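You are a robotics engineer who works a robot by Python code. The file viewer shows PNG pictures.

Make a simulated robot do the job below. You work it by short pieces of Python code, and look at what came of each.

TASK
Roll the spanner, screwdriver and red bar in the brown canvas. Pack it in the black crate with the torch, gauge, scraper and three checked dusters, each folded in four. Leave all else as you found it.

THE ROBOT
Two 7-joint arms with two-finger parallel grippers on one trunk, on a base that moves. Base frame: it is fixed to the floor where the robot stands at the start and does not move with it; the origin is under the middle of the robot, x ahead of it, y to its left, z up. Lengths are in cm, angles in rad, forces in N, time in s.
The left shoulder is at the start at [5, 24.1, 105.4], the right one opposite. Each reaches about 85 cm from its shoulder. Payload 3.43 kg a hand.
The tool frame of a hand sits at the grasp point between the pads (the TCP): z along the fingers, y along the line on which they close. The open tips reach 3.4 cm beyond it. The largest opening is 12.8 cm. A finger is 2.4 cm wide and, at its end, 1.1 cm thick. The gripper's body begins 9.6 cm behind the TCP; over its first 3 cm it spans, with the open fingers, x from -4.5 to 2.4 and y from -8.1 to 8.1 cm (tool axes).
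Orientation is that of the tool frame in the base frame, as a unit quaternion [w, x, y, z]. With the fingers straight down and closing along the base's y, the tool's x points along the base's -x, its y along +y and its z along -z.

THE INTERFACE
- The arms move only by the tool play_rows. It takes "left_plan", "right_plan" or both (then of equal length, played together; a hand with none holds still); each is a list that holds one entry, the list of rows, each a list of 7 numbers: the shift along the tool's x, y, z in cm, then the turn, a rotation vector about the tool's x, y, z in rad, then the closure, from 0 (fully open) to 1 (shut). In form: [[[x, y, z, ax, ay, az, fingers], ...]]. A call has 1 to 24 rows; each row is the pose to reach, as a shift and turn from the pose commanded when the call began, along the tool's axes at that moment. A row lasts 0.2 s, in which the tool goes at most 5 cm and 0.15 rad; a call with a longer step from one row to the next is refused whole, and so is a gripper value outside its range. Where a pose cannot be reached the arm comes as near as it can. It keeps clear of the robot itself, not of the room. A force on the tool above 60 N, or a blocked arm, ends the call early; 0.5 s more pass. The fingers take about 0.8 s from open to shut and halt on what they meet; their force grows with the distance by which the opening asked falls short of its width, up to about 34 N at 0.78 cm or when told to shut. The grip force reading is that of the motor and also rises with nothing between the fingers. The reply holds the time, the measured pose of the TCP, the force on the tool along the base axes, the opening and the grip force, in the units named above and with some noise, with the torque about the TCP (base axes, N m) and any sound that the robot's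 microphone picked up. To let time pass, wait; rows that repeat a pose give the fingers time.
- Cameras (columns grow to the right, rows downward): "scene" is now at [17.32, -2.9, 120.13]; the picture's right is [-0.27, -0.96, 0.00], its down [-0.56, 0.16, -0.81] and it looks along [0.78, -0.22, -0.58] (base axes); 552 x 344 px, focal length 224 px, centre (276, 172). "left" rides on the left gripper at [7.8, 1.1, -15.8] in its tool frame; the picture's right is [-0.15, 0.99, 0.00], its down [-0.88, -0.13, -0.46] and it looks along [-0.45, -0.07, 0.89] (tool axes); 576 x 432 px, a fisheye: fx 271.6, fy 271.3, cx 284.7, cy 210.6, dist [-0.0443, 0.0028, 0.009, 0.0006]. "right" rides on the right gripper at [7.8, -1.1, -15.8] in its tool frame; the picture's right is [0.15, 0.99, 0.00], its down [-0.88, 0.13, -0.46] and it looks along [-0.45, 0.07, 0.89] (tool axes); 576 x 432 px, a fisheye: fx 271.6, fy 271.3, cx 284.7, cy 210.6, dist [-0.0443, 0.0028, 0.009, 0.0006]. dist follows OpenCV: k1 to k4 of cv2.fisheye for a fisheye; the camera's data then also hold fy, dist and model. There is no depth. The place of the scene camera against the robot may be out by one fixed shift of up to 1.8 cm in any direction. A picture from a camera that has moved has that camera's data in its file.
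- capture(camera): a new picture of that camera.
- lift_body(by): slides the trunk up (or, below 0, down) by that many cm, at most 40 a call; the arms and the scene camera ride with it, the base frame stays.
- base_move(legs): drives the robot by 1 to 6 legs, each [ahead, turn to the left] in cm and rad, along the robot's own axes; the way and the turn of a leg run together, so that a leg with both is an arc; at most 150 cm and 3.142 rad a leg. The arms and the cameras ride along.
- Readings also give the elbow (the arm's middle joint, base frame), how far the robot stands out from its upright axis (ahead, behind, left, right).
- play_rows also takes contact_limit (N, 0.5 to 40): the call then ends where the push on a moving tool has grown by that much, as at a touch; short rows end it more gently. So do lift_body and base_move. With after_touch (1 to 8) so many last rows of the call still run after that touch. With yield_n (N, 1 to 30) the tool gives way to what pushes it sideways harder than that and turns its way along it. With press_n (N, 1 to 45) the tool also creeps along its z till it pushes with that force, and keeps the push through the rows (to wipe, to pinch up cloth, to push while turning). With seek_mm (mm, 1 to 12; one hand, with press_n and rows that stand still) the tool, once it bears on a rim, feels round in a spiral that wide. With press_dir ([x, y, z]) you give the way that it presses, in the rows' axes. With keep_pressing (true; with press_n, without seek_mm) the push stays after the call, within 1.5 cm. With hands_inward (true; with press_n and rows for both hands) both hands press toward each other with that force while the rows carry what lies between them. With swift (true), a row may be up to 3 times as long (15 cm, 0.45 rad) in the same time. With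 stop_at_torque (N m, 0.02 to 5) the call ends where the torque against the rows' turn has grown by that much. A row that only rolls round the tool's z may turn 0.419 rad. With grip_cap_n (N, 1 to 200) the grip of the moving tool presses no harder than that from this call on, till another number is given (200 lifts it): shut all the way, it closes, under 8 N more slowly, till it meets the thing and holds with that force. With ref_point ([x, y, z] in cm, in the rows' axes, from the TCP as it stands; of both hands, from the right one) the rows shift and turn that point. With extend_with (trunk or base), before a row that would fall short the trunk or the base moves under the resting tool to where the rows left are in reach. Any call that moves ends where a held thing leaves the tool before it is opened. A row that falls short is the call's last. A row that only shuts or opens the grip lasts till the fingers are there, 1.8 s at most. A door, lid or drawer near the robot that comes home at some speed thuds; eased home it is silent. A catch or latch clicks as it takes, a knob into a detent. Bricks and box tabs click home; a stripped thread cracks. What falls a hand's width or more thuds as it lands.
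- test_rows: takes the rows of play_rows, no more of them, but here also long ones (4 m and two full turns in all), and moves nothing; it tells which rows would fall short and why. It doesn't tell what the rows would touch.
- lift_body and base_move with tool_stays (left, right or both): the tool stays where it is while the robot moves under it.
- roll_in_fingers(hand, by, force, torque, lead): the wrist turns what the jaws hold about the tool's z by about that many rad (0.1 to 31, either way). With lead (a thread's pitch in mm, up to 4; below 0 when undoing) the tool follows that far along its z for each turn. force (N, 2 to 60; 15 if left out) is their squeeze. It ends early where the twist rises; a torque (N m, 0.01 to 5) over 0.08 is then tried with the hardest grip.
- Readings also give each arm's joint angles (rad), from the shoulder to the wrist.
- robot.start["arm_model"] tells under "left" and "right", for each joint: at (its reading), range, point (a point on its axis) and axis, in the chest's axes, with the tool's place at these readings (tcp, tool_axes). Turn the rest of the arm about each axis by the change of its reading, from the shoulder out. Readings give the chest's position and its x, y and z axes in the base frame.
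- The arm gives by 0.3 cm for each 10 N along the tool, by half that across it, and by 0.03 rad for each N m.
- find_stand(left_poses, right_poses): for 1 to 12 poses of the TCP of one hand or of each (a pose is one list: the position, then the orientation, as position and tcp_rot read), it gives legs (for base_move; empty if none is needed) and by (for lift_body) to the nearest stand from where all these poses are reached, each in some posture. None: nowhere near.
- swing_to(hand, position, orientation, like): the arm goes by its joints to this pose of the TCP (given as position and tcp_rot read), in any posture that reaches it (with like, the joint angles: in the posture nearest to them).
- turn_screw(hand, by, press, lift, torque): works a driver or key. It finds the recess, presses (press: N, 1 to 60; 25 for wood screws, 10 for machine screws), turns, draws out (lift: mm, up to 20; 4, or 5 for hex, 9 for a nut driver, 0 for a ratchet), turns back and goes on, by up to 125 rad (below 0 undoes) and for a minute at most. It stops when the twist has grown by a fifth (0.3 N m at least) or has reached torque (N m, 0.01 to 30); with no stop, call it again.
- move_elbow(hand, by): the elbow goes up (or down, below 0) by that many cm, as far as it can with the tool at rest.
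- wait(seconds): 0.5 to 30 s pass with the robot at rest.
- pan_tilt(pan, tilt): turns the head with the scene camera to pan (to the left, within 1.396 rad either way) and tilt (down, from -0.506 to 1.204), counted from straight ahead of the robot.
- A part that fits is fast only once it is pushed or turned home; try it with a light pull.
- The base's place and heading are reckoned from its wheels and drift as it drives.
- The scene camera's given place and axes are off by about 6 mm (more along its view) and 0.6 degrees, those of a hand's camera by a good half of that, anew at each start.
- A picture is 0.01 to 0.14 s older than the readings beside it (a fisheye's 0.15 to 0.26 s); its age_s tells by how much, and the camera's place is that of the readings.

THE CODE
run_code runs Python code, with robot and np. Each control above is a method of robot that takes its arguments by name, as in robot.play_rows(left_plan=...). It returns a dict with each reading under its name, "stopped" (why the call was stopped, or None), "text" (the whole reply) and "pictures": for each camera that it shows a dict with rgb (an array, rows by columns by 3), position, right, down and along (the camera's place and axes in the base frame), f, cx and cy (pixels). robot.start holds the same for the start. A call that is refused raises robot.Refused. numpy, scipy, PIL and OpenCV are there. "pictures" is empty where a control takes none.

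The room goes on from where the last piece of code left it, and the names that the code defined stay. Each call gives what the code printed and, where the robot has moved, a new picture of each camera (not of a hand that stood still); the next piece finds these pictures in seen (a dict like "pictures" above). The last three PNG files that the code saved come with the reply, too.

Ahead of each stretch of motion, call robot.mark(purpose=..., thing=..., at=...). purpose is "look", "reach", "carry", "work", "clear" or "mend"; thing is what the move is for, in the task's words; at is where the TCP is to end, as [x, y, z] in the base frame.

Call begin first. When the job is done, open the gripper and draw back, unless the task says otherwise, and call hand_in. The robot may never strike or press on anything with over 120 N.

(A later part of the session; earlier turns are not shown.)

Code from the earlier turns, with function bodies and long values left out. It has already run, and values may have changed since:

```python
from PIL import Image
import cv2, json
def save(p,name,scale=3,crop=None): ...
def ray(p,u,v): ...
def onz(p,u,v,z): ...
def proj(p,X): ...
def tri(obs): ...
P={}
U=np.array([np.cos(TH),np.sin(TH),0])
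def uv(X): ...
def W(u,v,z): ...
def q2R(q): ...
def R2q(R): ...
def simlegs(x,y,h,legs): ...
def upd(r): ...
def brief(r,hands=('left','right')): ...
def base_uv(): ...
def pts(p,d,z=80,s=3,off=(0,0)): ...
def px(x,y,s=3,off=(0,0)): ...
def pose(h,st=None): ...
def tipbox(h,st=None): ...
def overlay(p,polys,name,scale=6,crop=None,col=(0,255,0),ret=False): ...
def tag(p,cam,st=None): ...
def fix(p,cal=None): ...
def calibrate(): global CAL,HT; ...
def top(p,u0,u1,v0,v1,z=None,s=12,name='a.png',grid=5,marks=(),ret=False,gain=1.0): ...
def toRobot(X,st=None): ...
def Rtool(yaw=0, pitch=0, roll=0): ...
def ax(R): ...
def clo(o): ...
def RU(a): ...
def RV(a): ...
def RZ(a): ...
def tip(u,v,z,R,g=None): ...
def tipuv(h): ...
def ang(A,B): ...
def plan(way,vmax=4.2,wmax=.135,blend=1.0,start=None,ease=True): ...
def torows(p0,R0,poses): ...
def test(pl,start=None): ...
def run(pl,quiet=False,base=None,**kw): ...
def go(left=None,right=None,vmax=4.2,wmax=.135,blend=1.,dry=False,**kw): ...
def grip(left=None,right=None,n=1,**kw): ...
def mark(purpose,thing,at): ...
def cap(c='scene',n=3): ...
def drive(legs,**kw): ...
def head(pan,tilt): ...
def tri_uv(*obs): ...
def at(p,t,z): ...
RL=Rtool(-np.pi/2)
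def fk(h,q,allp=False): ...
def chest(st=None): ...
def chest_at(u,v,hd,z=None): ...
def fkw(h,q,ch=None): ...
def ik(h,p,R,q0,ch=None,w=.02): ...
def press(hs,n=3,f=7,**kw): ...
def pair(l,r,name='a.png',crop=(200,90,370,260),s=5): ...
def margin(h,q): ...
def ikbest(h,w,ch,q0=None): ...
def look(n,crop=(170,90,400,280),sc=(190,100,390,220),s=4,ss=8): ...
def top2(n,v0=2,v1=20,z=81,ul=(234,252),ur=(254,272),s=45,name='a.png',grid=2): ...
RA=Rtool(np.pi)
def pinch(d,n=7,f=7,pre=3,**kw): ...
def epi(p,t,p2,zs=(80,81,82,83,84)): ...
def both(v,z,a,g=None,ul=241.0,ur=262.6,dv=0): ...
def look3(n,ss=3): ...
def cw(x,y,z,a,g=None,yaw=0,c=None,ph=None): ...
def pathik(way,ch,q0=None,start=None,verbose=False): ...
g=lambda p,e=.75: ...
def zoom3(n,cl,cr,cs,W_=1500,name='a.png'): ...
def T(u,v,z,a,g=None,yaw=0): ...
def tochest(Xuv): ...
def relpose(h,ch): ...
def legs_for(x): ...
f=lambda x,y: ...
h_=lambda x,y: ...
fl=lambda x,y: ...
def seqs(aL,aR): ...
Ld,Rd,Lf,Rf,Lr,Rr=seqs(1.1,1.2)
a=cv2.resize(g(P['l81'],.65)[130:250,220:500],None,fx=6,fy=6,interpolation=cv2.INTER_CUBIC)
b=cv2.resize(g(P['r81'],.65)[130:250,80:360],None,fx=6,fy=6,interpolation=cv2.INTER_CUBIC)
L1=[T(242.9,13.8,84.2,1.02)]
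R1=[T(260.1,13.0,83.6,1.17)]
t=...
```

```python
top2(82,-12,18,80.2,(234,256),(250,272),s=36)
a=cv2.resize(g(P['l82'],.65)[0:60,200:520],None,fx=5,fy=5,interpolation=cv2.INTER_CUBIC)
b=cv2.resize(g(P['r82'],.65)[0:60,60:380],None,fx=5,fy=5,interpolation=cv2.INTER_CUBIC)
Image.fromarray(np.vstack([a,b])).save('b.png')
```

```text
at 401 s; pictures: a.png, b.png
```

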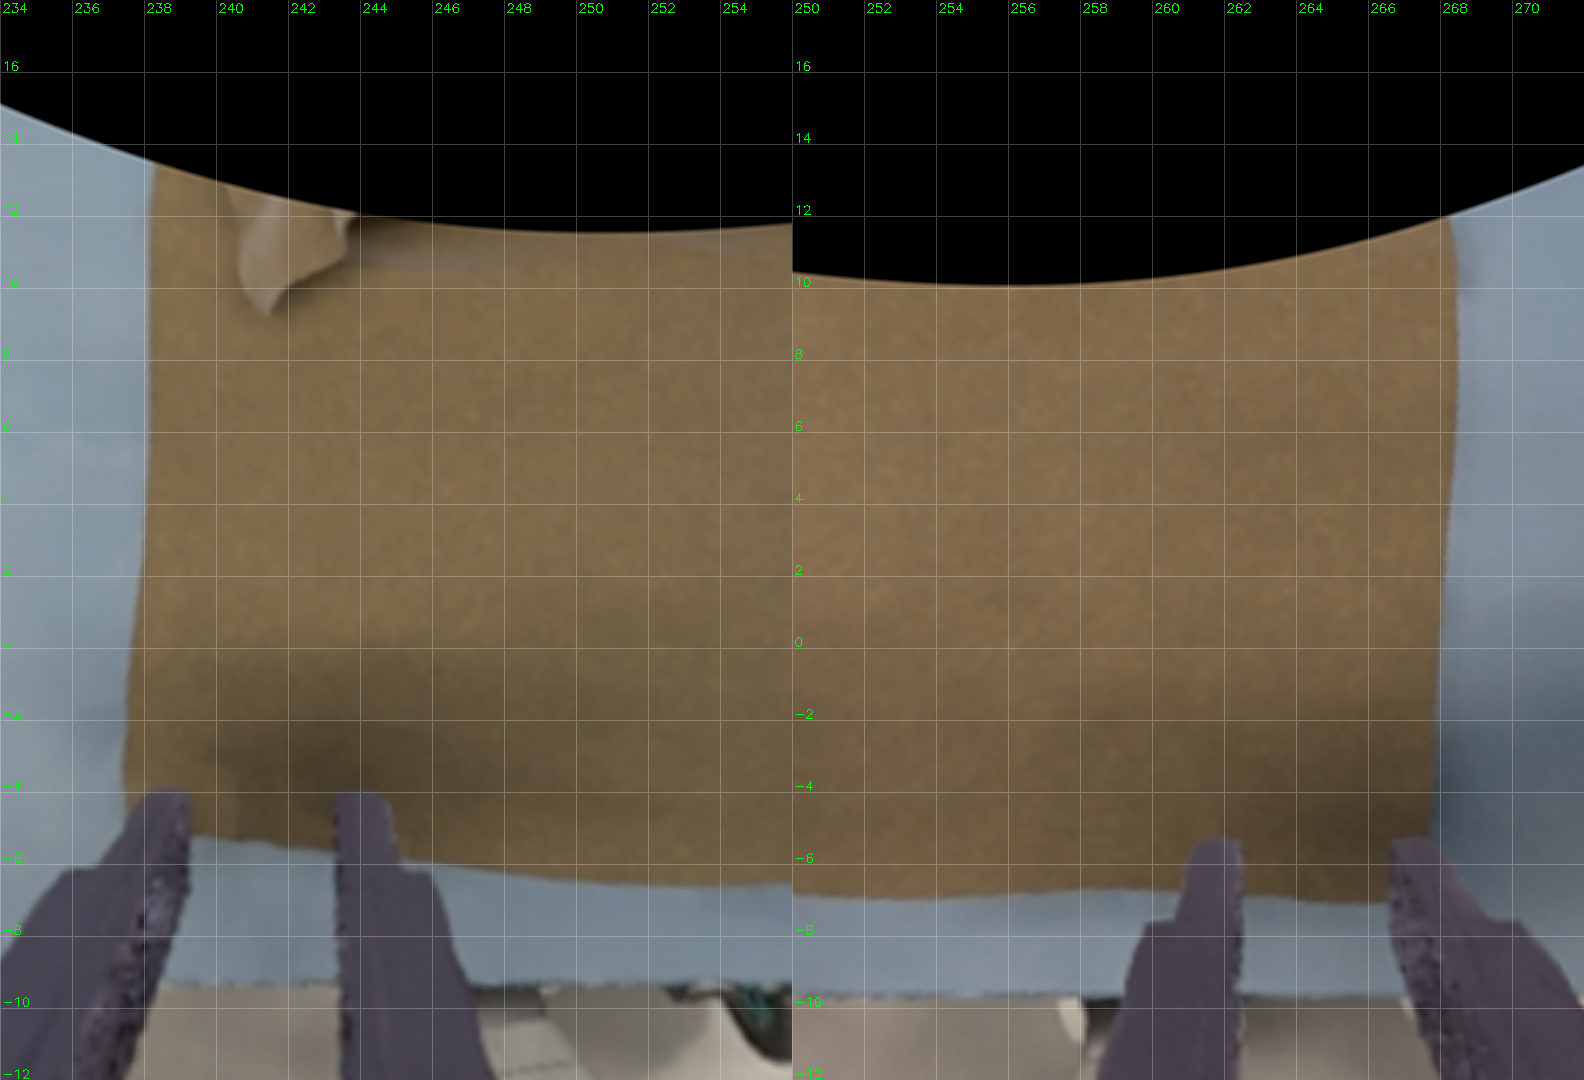

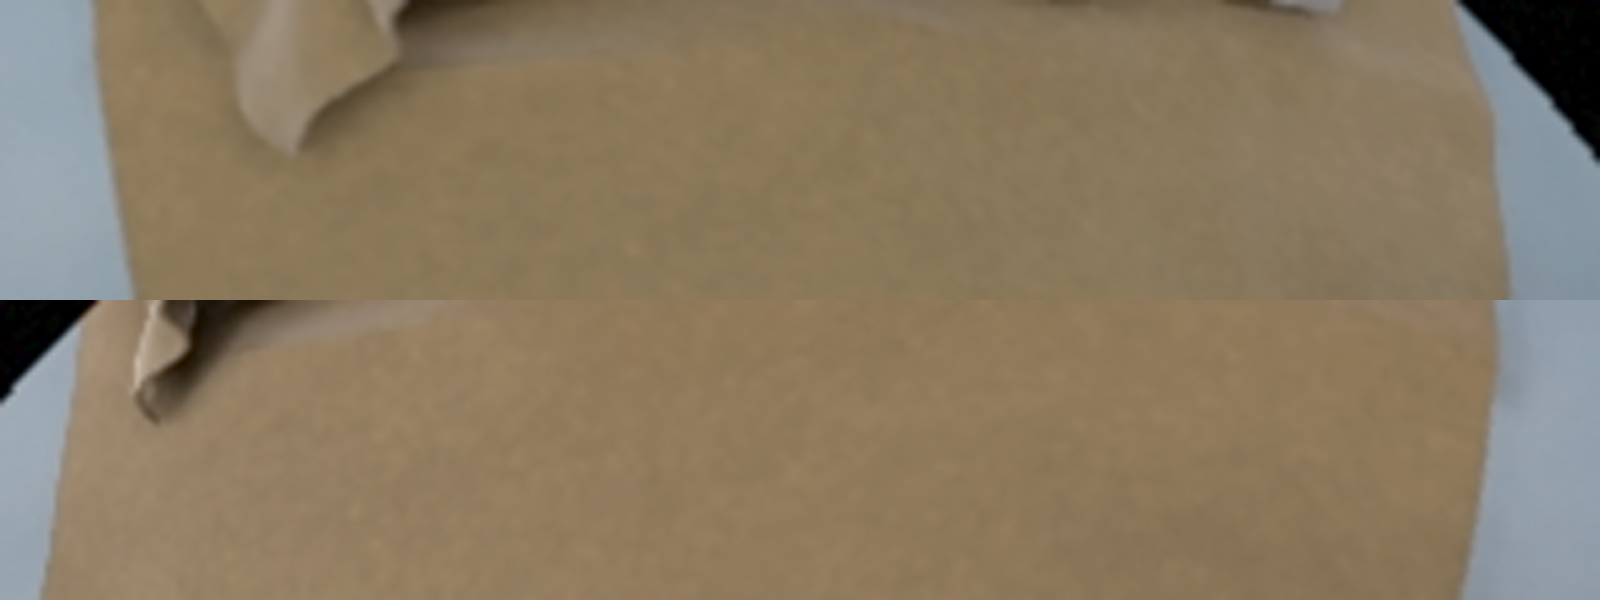

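```python
mark('reach','brown canvas',W(241.1,-5,83.8))
r=go(left=[T(241.1,-5.0,80.4,0)],right=[T(264.2,-6.55,80.4,0)],vmax=2.2)
mark('work','brown canvas',W(242.4,8,97))
r=pinch({'left':U*1.3,'right':-U*1.3},grip_cap_n=30)
La=[T(242.4,-3.3,85,0),T(242.6,2.5,91,-.05),T(242.7,9,94,-.1)];Ra=[T(262.9,-4.8,85.2,0),T(262.9,1.8,92,-.05),T(262.9,9,95.3,-.1)]
t=go(left=La,right=Ra,vmax=2.6,dry=True)
if 'short' not in t['text']: r=go(left=La,right=Ra,vmax=2.6)
look3(83)
```

```text
t=402.1 stop=None
  left joints allow a turn about the tool's z of: [4.014, -1.92]
  right joints allow a turn about the tool's z of: [1.047, -4.887]
 left tip=[241.12  -5.08  80.32] err=[ 0.01 -0.06 -0.08]/0.005 F=[ 1.46 -0.22  1.9 ] open=3.16 grip=0.0 q=[ 1.81  1.03 -1.76  2.22 -1.46  1.51  1.02]
 right tip=[264.18  -6.57  80.4 ] err=[-0.02 -0.02 -0.  ]/0.003 F=[-3.47 -0.4   1.9 ] open=3.20 grip=0.1 q=[ 1.81  0.23 -1.7   2.05 -1.4   1.4   1.94]
t=404.6 stop=None
  left_mean force: [-1.26, 0.61, 7.39]
  right_mean force: [-0.49, -0.54, 5.97]
  left joints allow a turn about the tool's z of: [4.014, -1.92]
  right joints allow a turn about the tool's z of: [1.047, -4.887]
 left tip=[242.33  -4.96  80.16] err=[-0.07  0.09 -0.16]/0.009 F=[-1.46  0.22  7.3 ] open=0.20 grip=33.6 q=[ 1.8   0.99 -1.76  2.23 -1.47  1.5   1.08]
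 right tip=[262.93  -6.54  80.16] err=[ 0.04  0.03 -0.24]/0.002 F=[-0.14 -0.79  6.  ] open=0.20 grip=34.6 q=[ 1.8   0.19 -1.7   2.   -1.4   1.4   1.94]
11 rows; every row is in reach
t=407.2 stop=None
  left joints allow a turn about the tool's z of: [3.665, -2.443]
  right joints allow a turn about the tool's z of: [2.094, -4.363]
 left tip=[242.81   9.01  93.6 ] err=[ 0.09  0.02 -0.4 ]/0.008 F=[1.23 1.3  0.6 ] open=0.20 grip=34.2 q=[ 1.93  0.56 -1.64  1.38 -1.23  1.82  0.69]
 right tip=[262.98   9.01  95.14] err=[ 0.09 -0.01 -0.16]/0.004 F=[-1.82 -0.55  0.2 ] open=0.20 grip=34.0 q=[ 1.92  0.17 -1.54  1.25 -1.17  1.78  1.3 ]
at 408 s; pictures: scene, right, left, b.png, a.png
```

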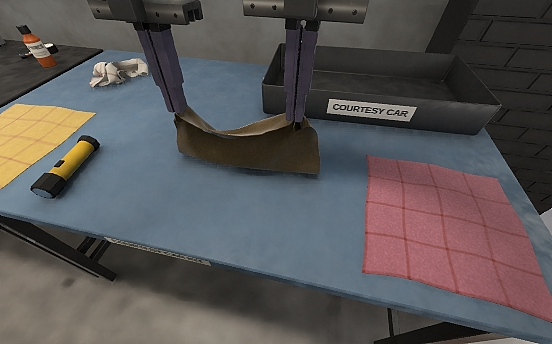

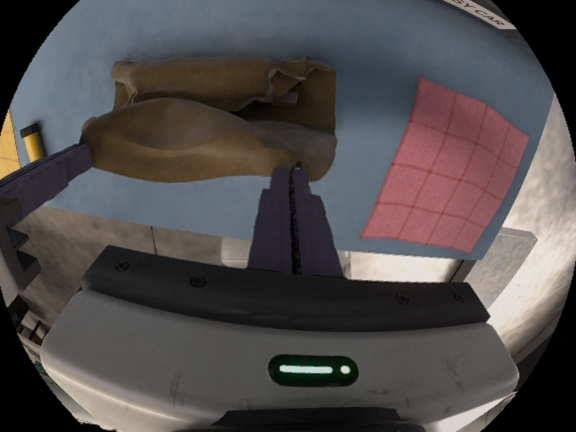

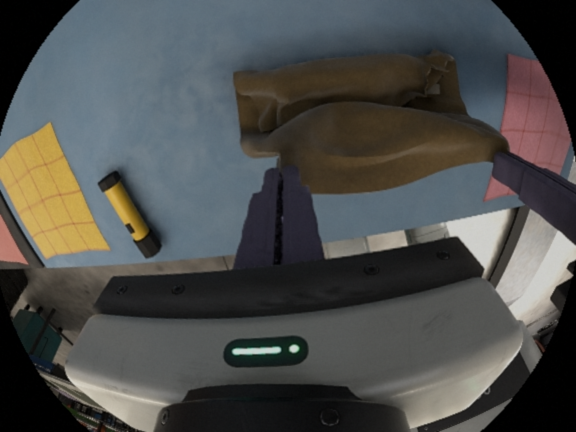

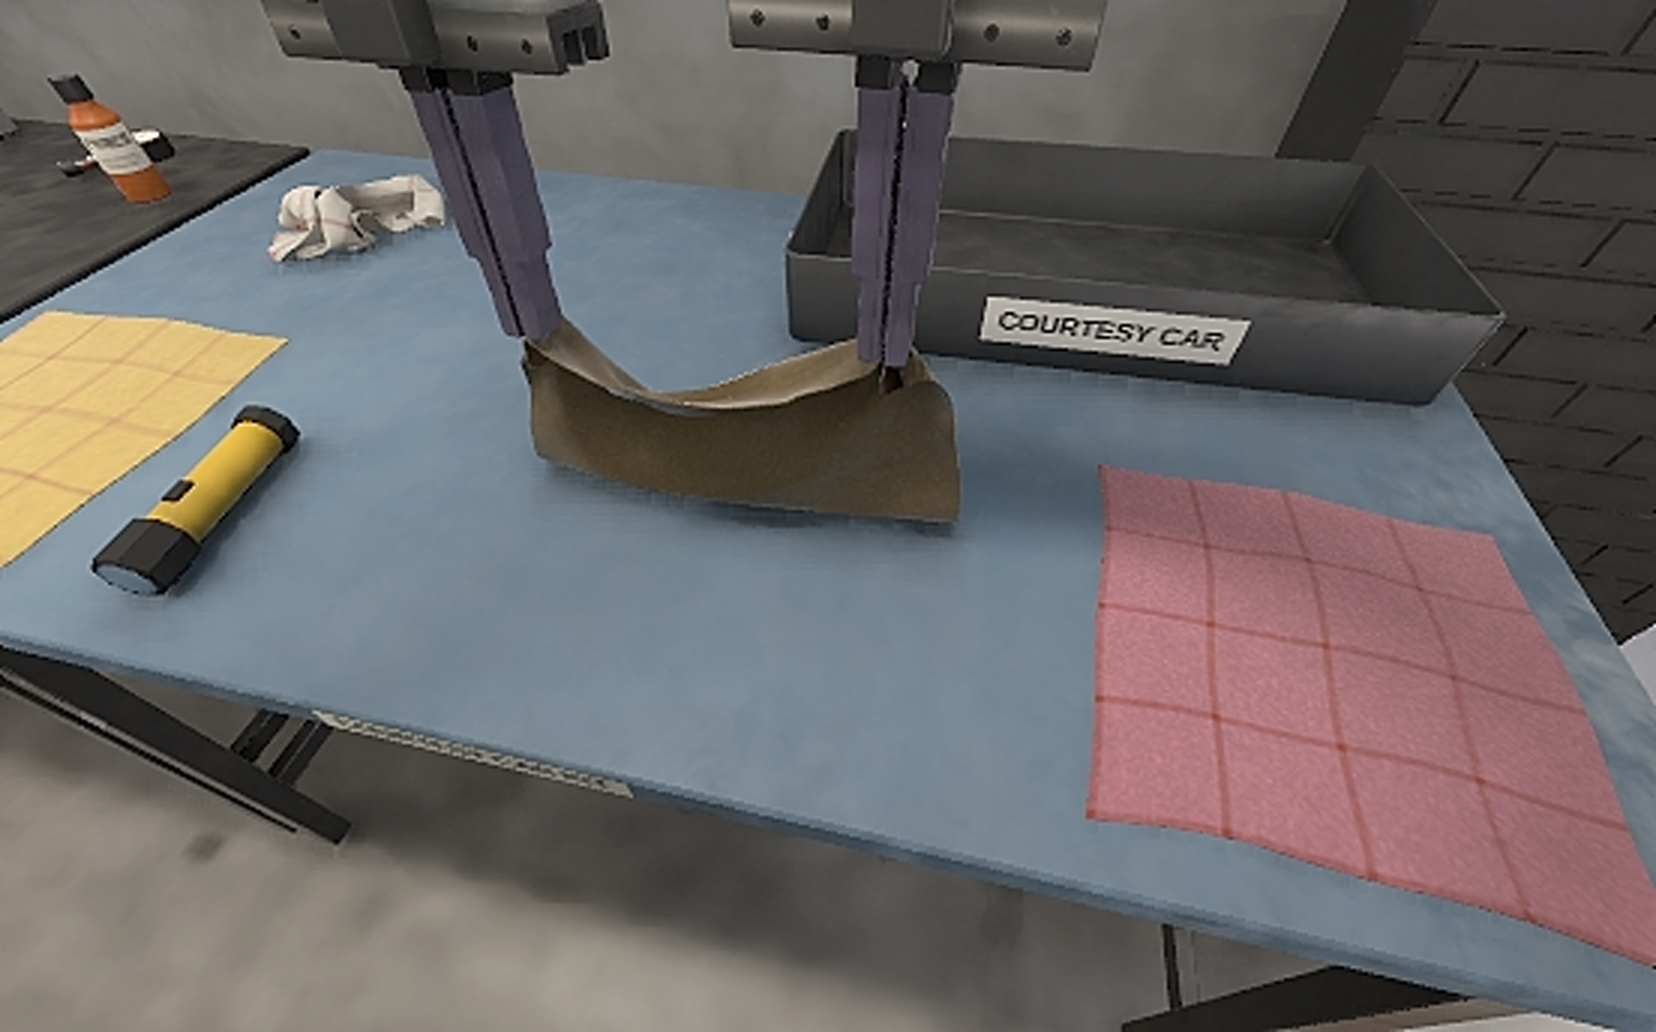

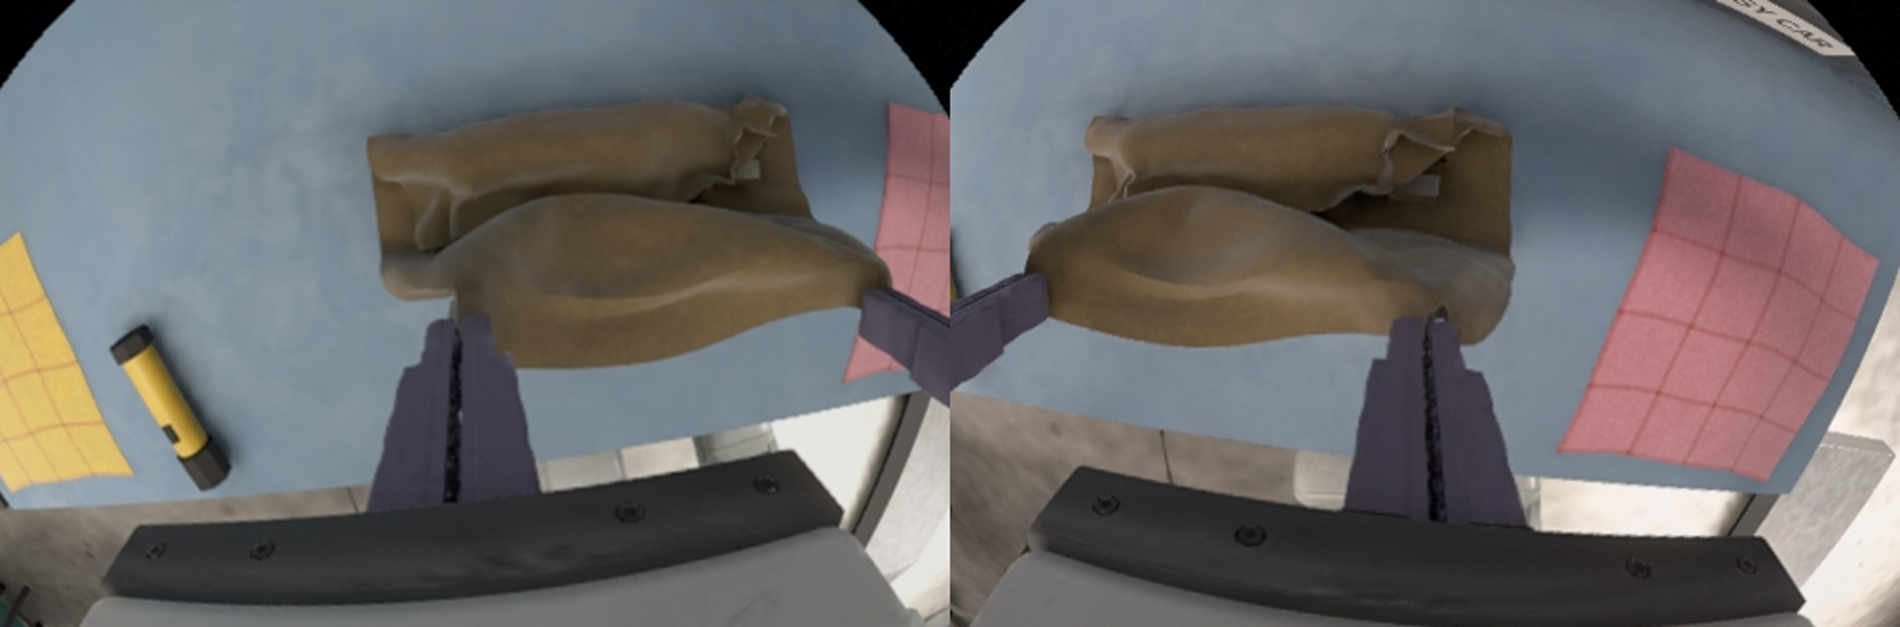

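```python
a=top(P['l83'],234,272,6,24,s=40,z=82,grid=2,ret=True,gain=1.5);b=top(P['r83'],234,272,6,24,s=40,z=82,grid=2,ret=True,gain=1.5)
Image.fromarray(np.vstack([a,b])).save('a.png')
```

```text
at 408 s; pictures: a.png
```

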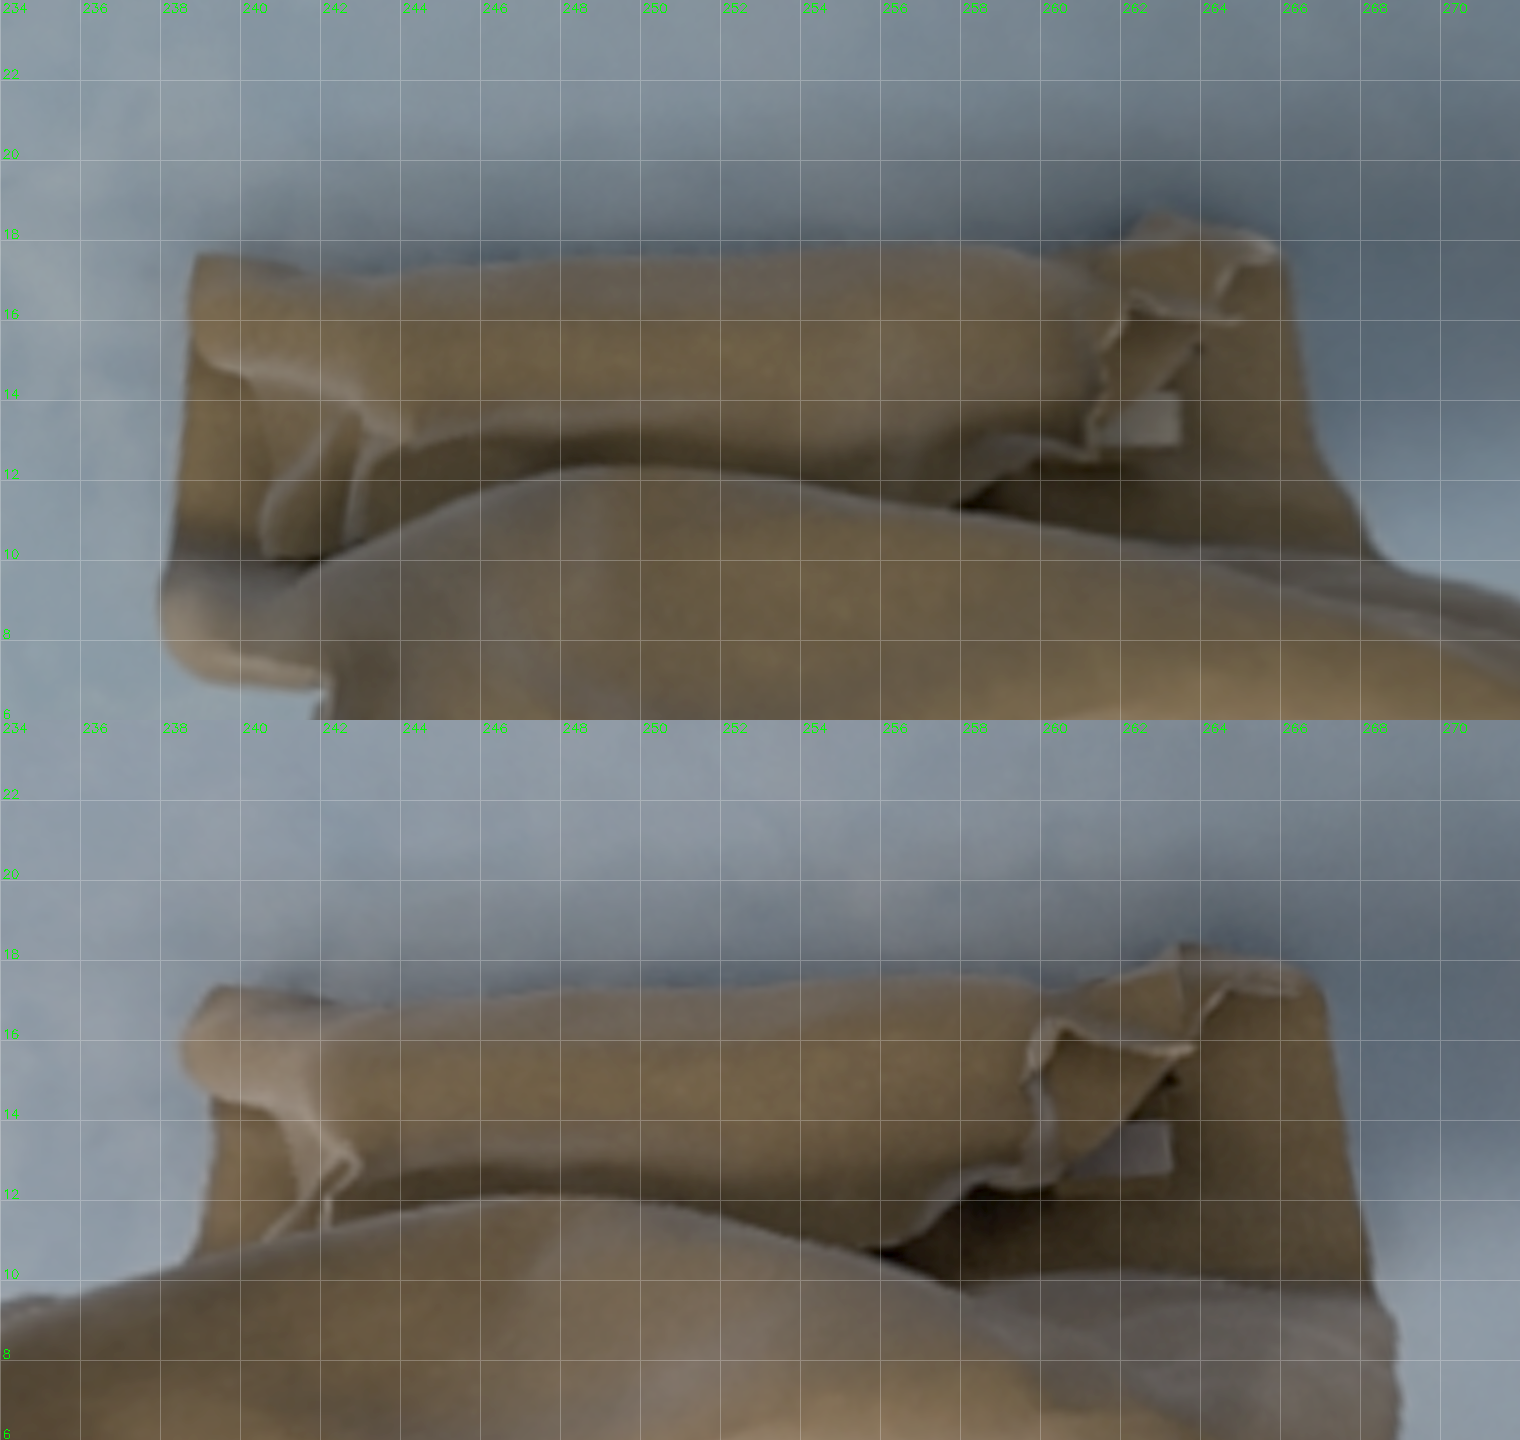

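```python
Lb=[T(242.0,15,94,-.12),T(241.8,20.5,90.8,-.08),T(241.8,23.8,85,0)];Rb=[T(263.8,15.5,95.2,-.12),T(264.0,21.5,91.5,-.08),T(264.0,25,85,0.05)]
go(left=Lb,right=Rb,vmax=2.0,dry=True)
Lc=[T(241.8,23.8,83.5,0,None,.8),T(241.8,23.8,81.6,0,None,1.57)];Rc=[T(264,25,83.5,0.05,None,-.8),T(264,25,81.6,0.05,None,-1.57)]
go(left=Lb+Lc,right=Rb+Rc,vmax=2.6,wmax=.145,dry=True)
print(np.round(RZ(1.57)@RA-RL,2))
print(chest())
```

```text
12 rows; every row is in reach
21 rows; every row is in reach
[[ 0.  0.  0.]
 [ 0. -0.  0.]
 [ 0.  0.  0.]]
(array([ 240.59, -125.84,  105.28]), array([[ 0.19, -0.98,  0.  ],
       [ 0.98,  0.19,  0.  ],
       [-0.  ,  0.  ,  1.  ]]))
at 408 s; pictures: scene
```

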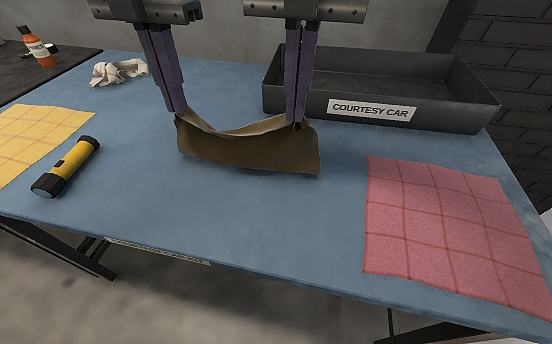

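```python
Lb=[T(242.1,15,94,-.12),T(242.0,20.5,90.8,-.08),T(242.0,23.8,85,0)];Rb=[T(263.7,15.5,95.2,-.12),T(263.8,21.5,91.5,-.08),T(263.8,25,85,0.05)]
mark('work','brown canvas',W(242,23.8,88.4))
r=go(left=Lb,right=Rb,vmax=2.0)
look3(84)
```

```text
t=410.5 stop=None
  left joints allow a turn about the tool's z of: [3.142, -2.793]
  right joints allow a turn about the tool's z of: [2.094, -3.84]
 left tip=[241.94  23.75  84.94] err=[-0.05 -0.02 -0.06]/0.008 F=[ 1.01  0.15 -1.6 ] open=0.20 grip=33.6 q=[ 1.72  0.16 -1.71  0.56 -1.4   1.64  0.24]
 right tip=[263.8   24.94  84.93] err=[-0.   -0.05 -0.07]/0.006 F=[-4.14 -0.33  2.3 ] open=0.20 grip=33.9 q=[ 1.73 -0.03 -1.69  0.65 -1.41  1.59  0.83]
at 411 s; pictures: scene, right, left, b.png, a.png
```

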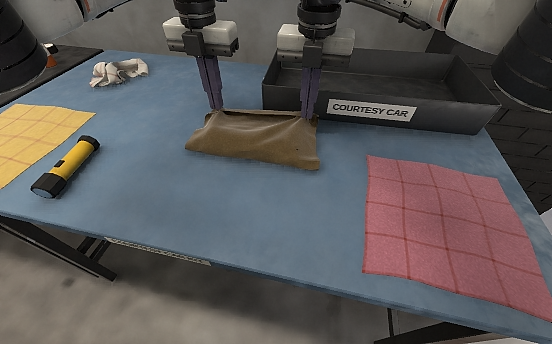

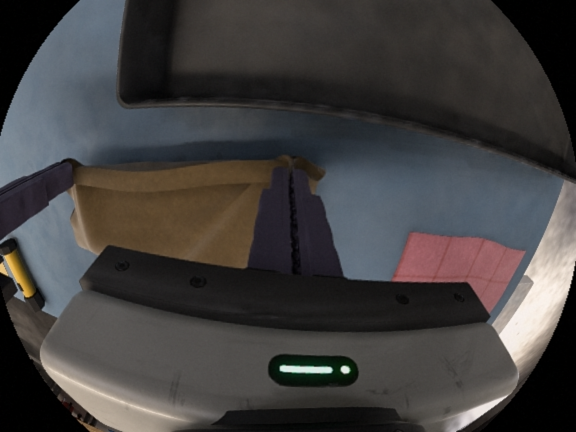

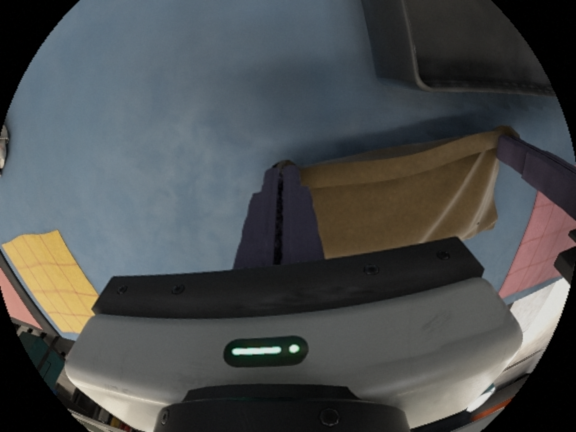

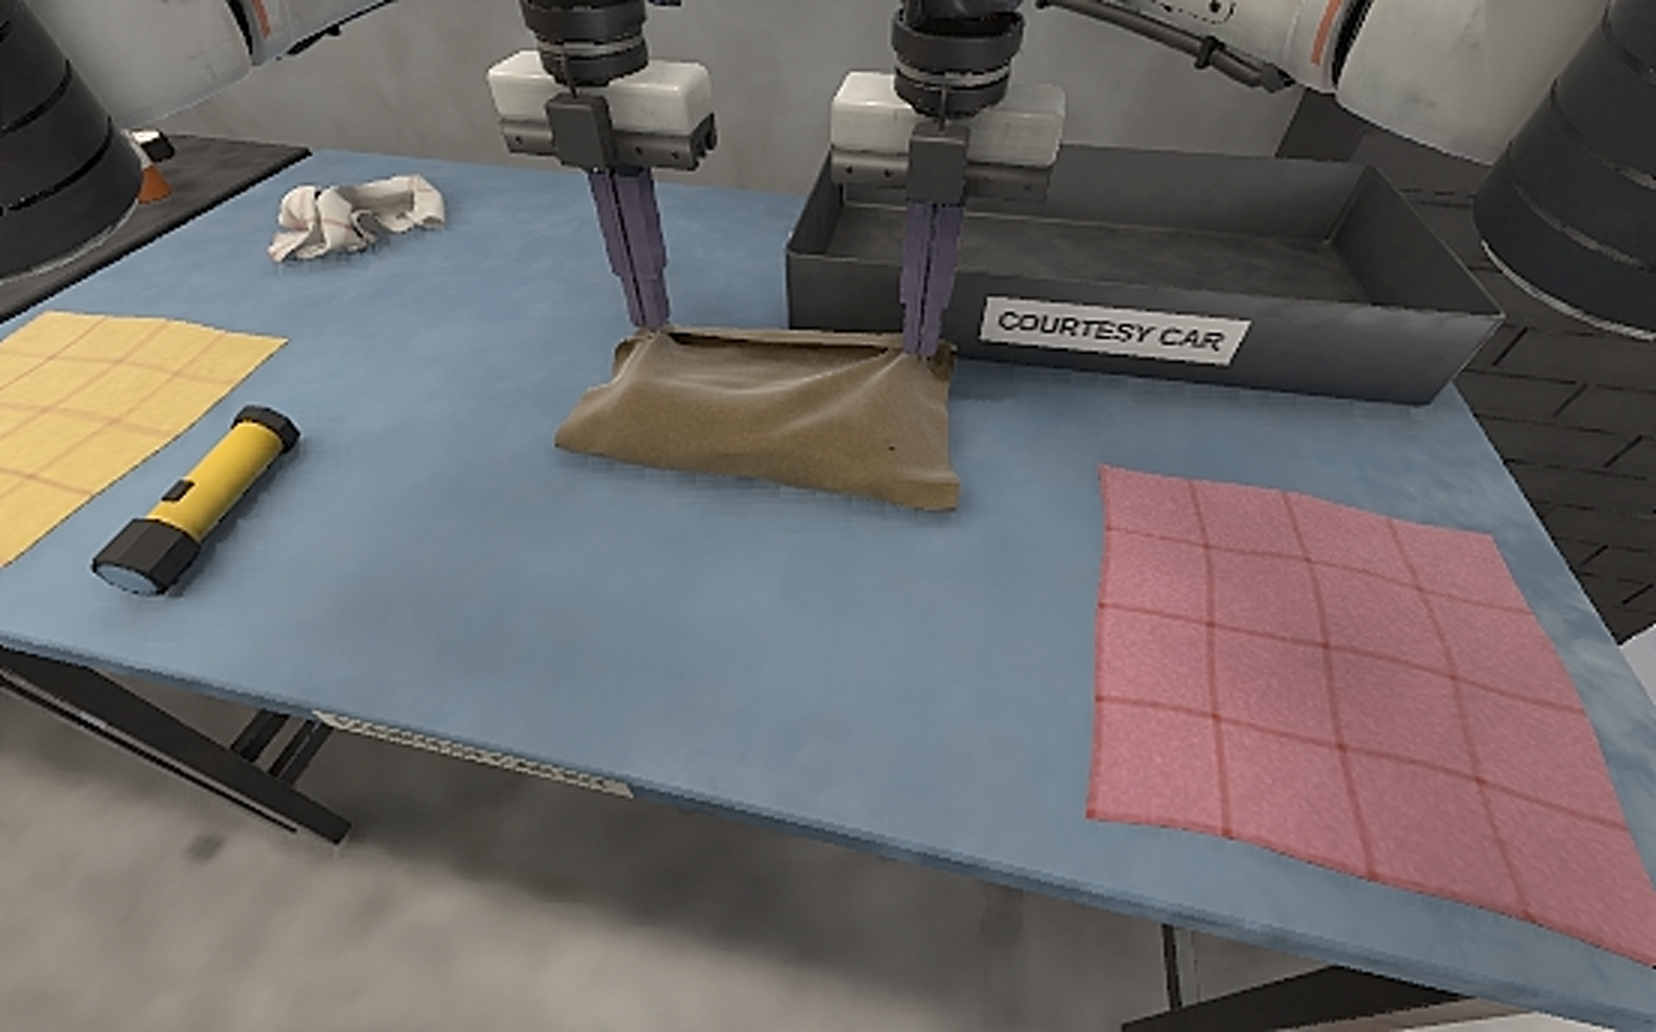

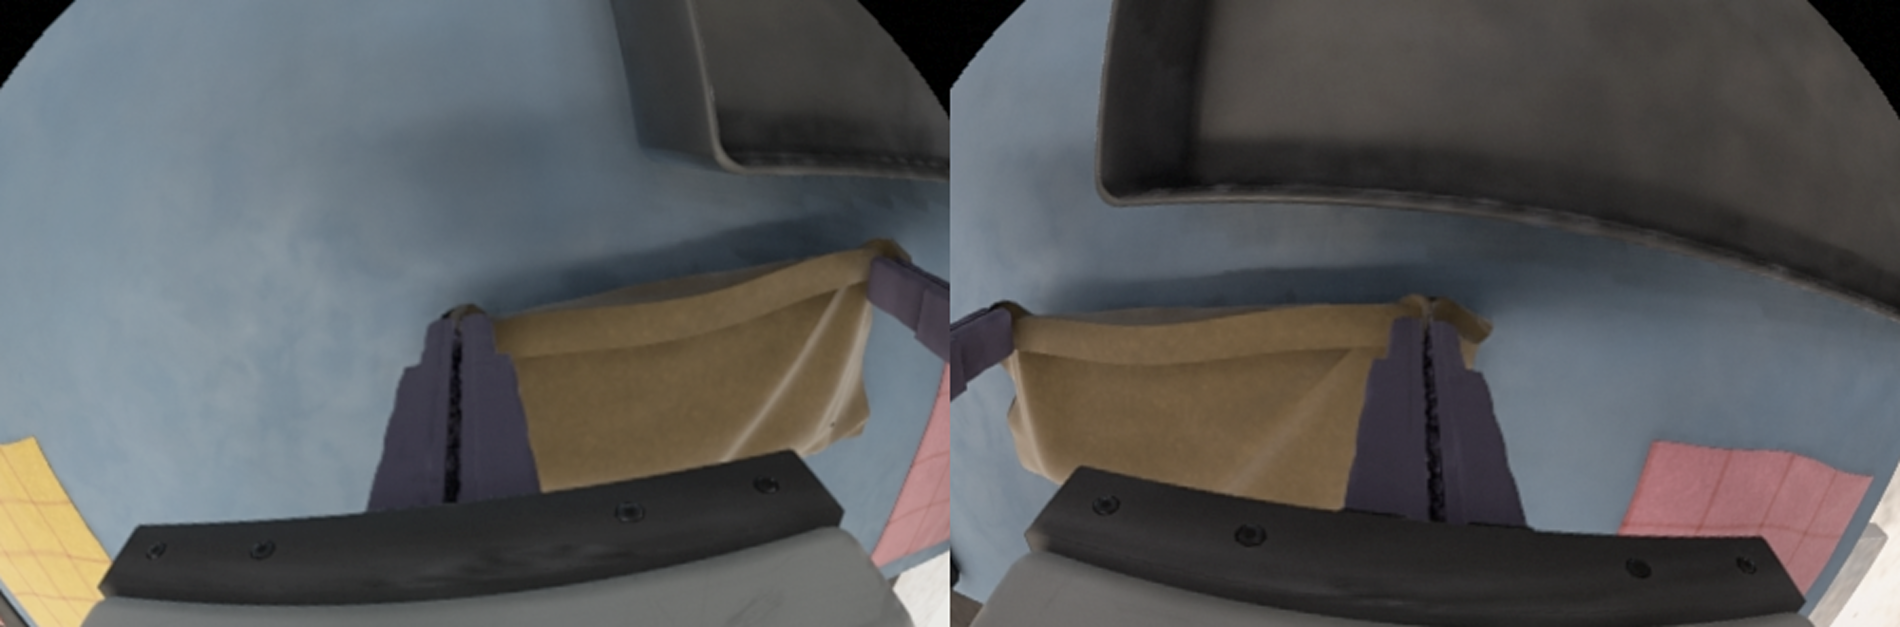

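```python
s1=P['s84']
for nm,b in (('l',(558,447)),('l2',(620,458)),('m',(740,478)),('r2',(860,497)),('r',(950,510))):
    print(nm,np.round(at(s1,px(*b,3,(0,0)),80.5),2))
print(tri_uv((P['s84'],px(891,448,3,(0,0))),(P['l84'],(40+833/1.9,424/1.9))))
save(g(s1,.7),'a.png',9,(170,90,340,190))
```

```text
l [238.38  12.26  80.5 ]
l2 [243.45  12.17  80.5 ]
m [252.81  12.12  80.5 ]
r2 [261.66  12.17  80.5 ]
r [268.    12.32  80.5 ]
(array([263.34,  15.22,  82.86]), array([0.13, 0.13]))
at 411 s; pictures: a.png
```

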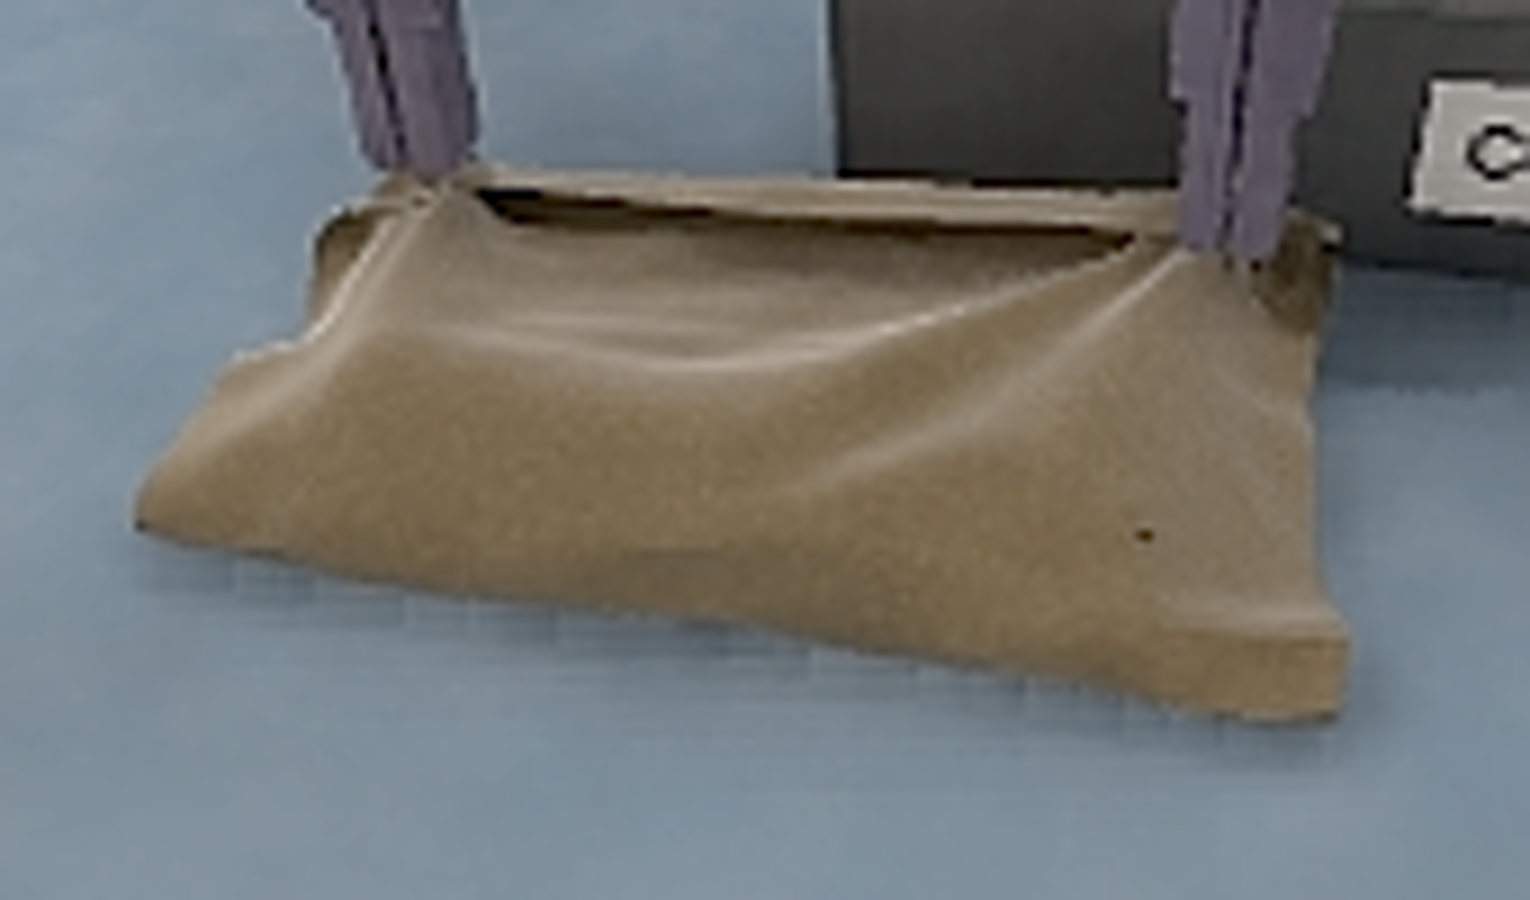

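```python
Lc=[T(242.3,24.3,84,0.02,None,.8),T(242.4,24.4,81.6,0.03,None,1.57)];Rc=[T(263.5,25.5,84,0.05,None,-.8),T(263.4,25.6,81.6,0.05,None,-1.57)]
t=go(left=Lc,right=Rc,vmax=2.6,wmax=.145,dry=True)
if 'short' not in t['text']:
    mark('work','brown canvas',W(242.4,24.4,85))
    r=go(left=Lc,right=Rc,vmax=2.6,wmax=.145)
look3(85)
```

```text
13 rows; every row is in reach
t=414.1 stop=None
  left joints allow a turn about the tool's z of: [4.712, -1.222]
  right joints allow a turn about the tool's z of: [0.0, 0.0]
 left tip=[242.54  24.41  81.65] err=[ 0.13 -0.01  0.05]/0.008 F=[5.17 0.7  0.  ] open=0.20 grip=34.5 q=[ 1.68  0.13 -1.75  0.56 -1.4   1.58  1.83]
 right tip=[263.24  25.34  81.59] err=[-0.14 -0.27 -0.01]/0.007 F=[-6.54 -0.45  3.9 ] open=0.20 grip=34.2 q=[ 1.66 -0.27 -1.89  0.19 -1.26  1.62  2.18]
at 414 s; pictures: scene, right, left, b.png, a.png
```

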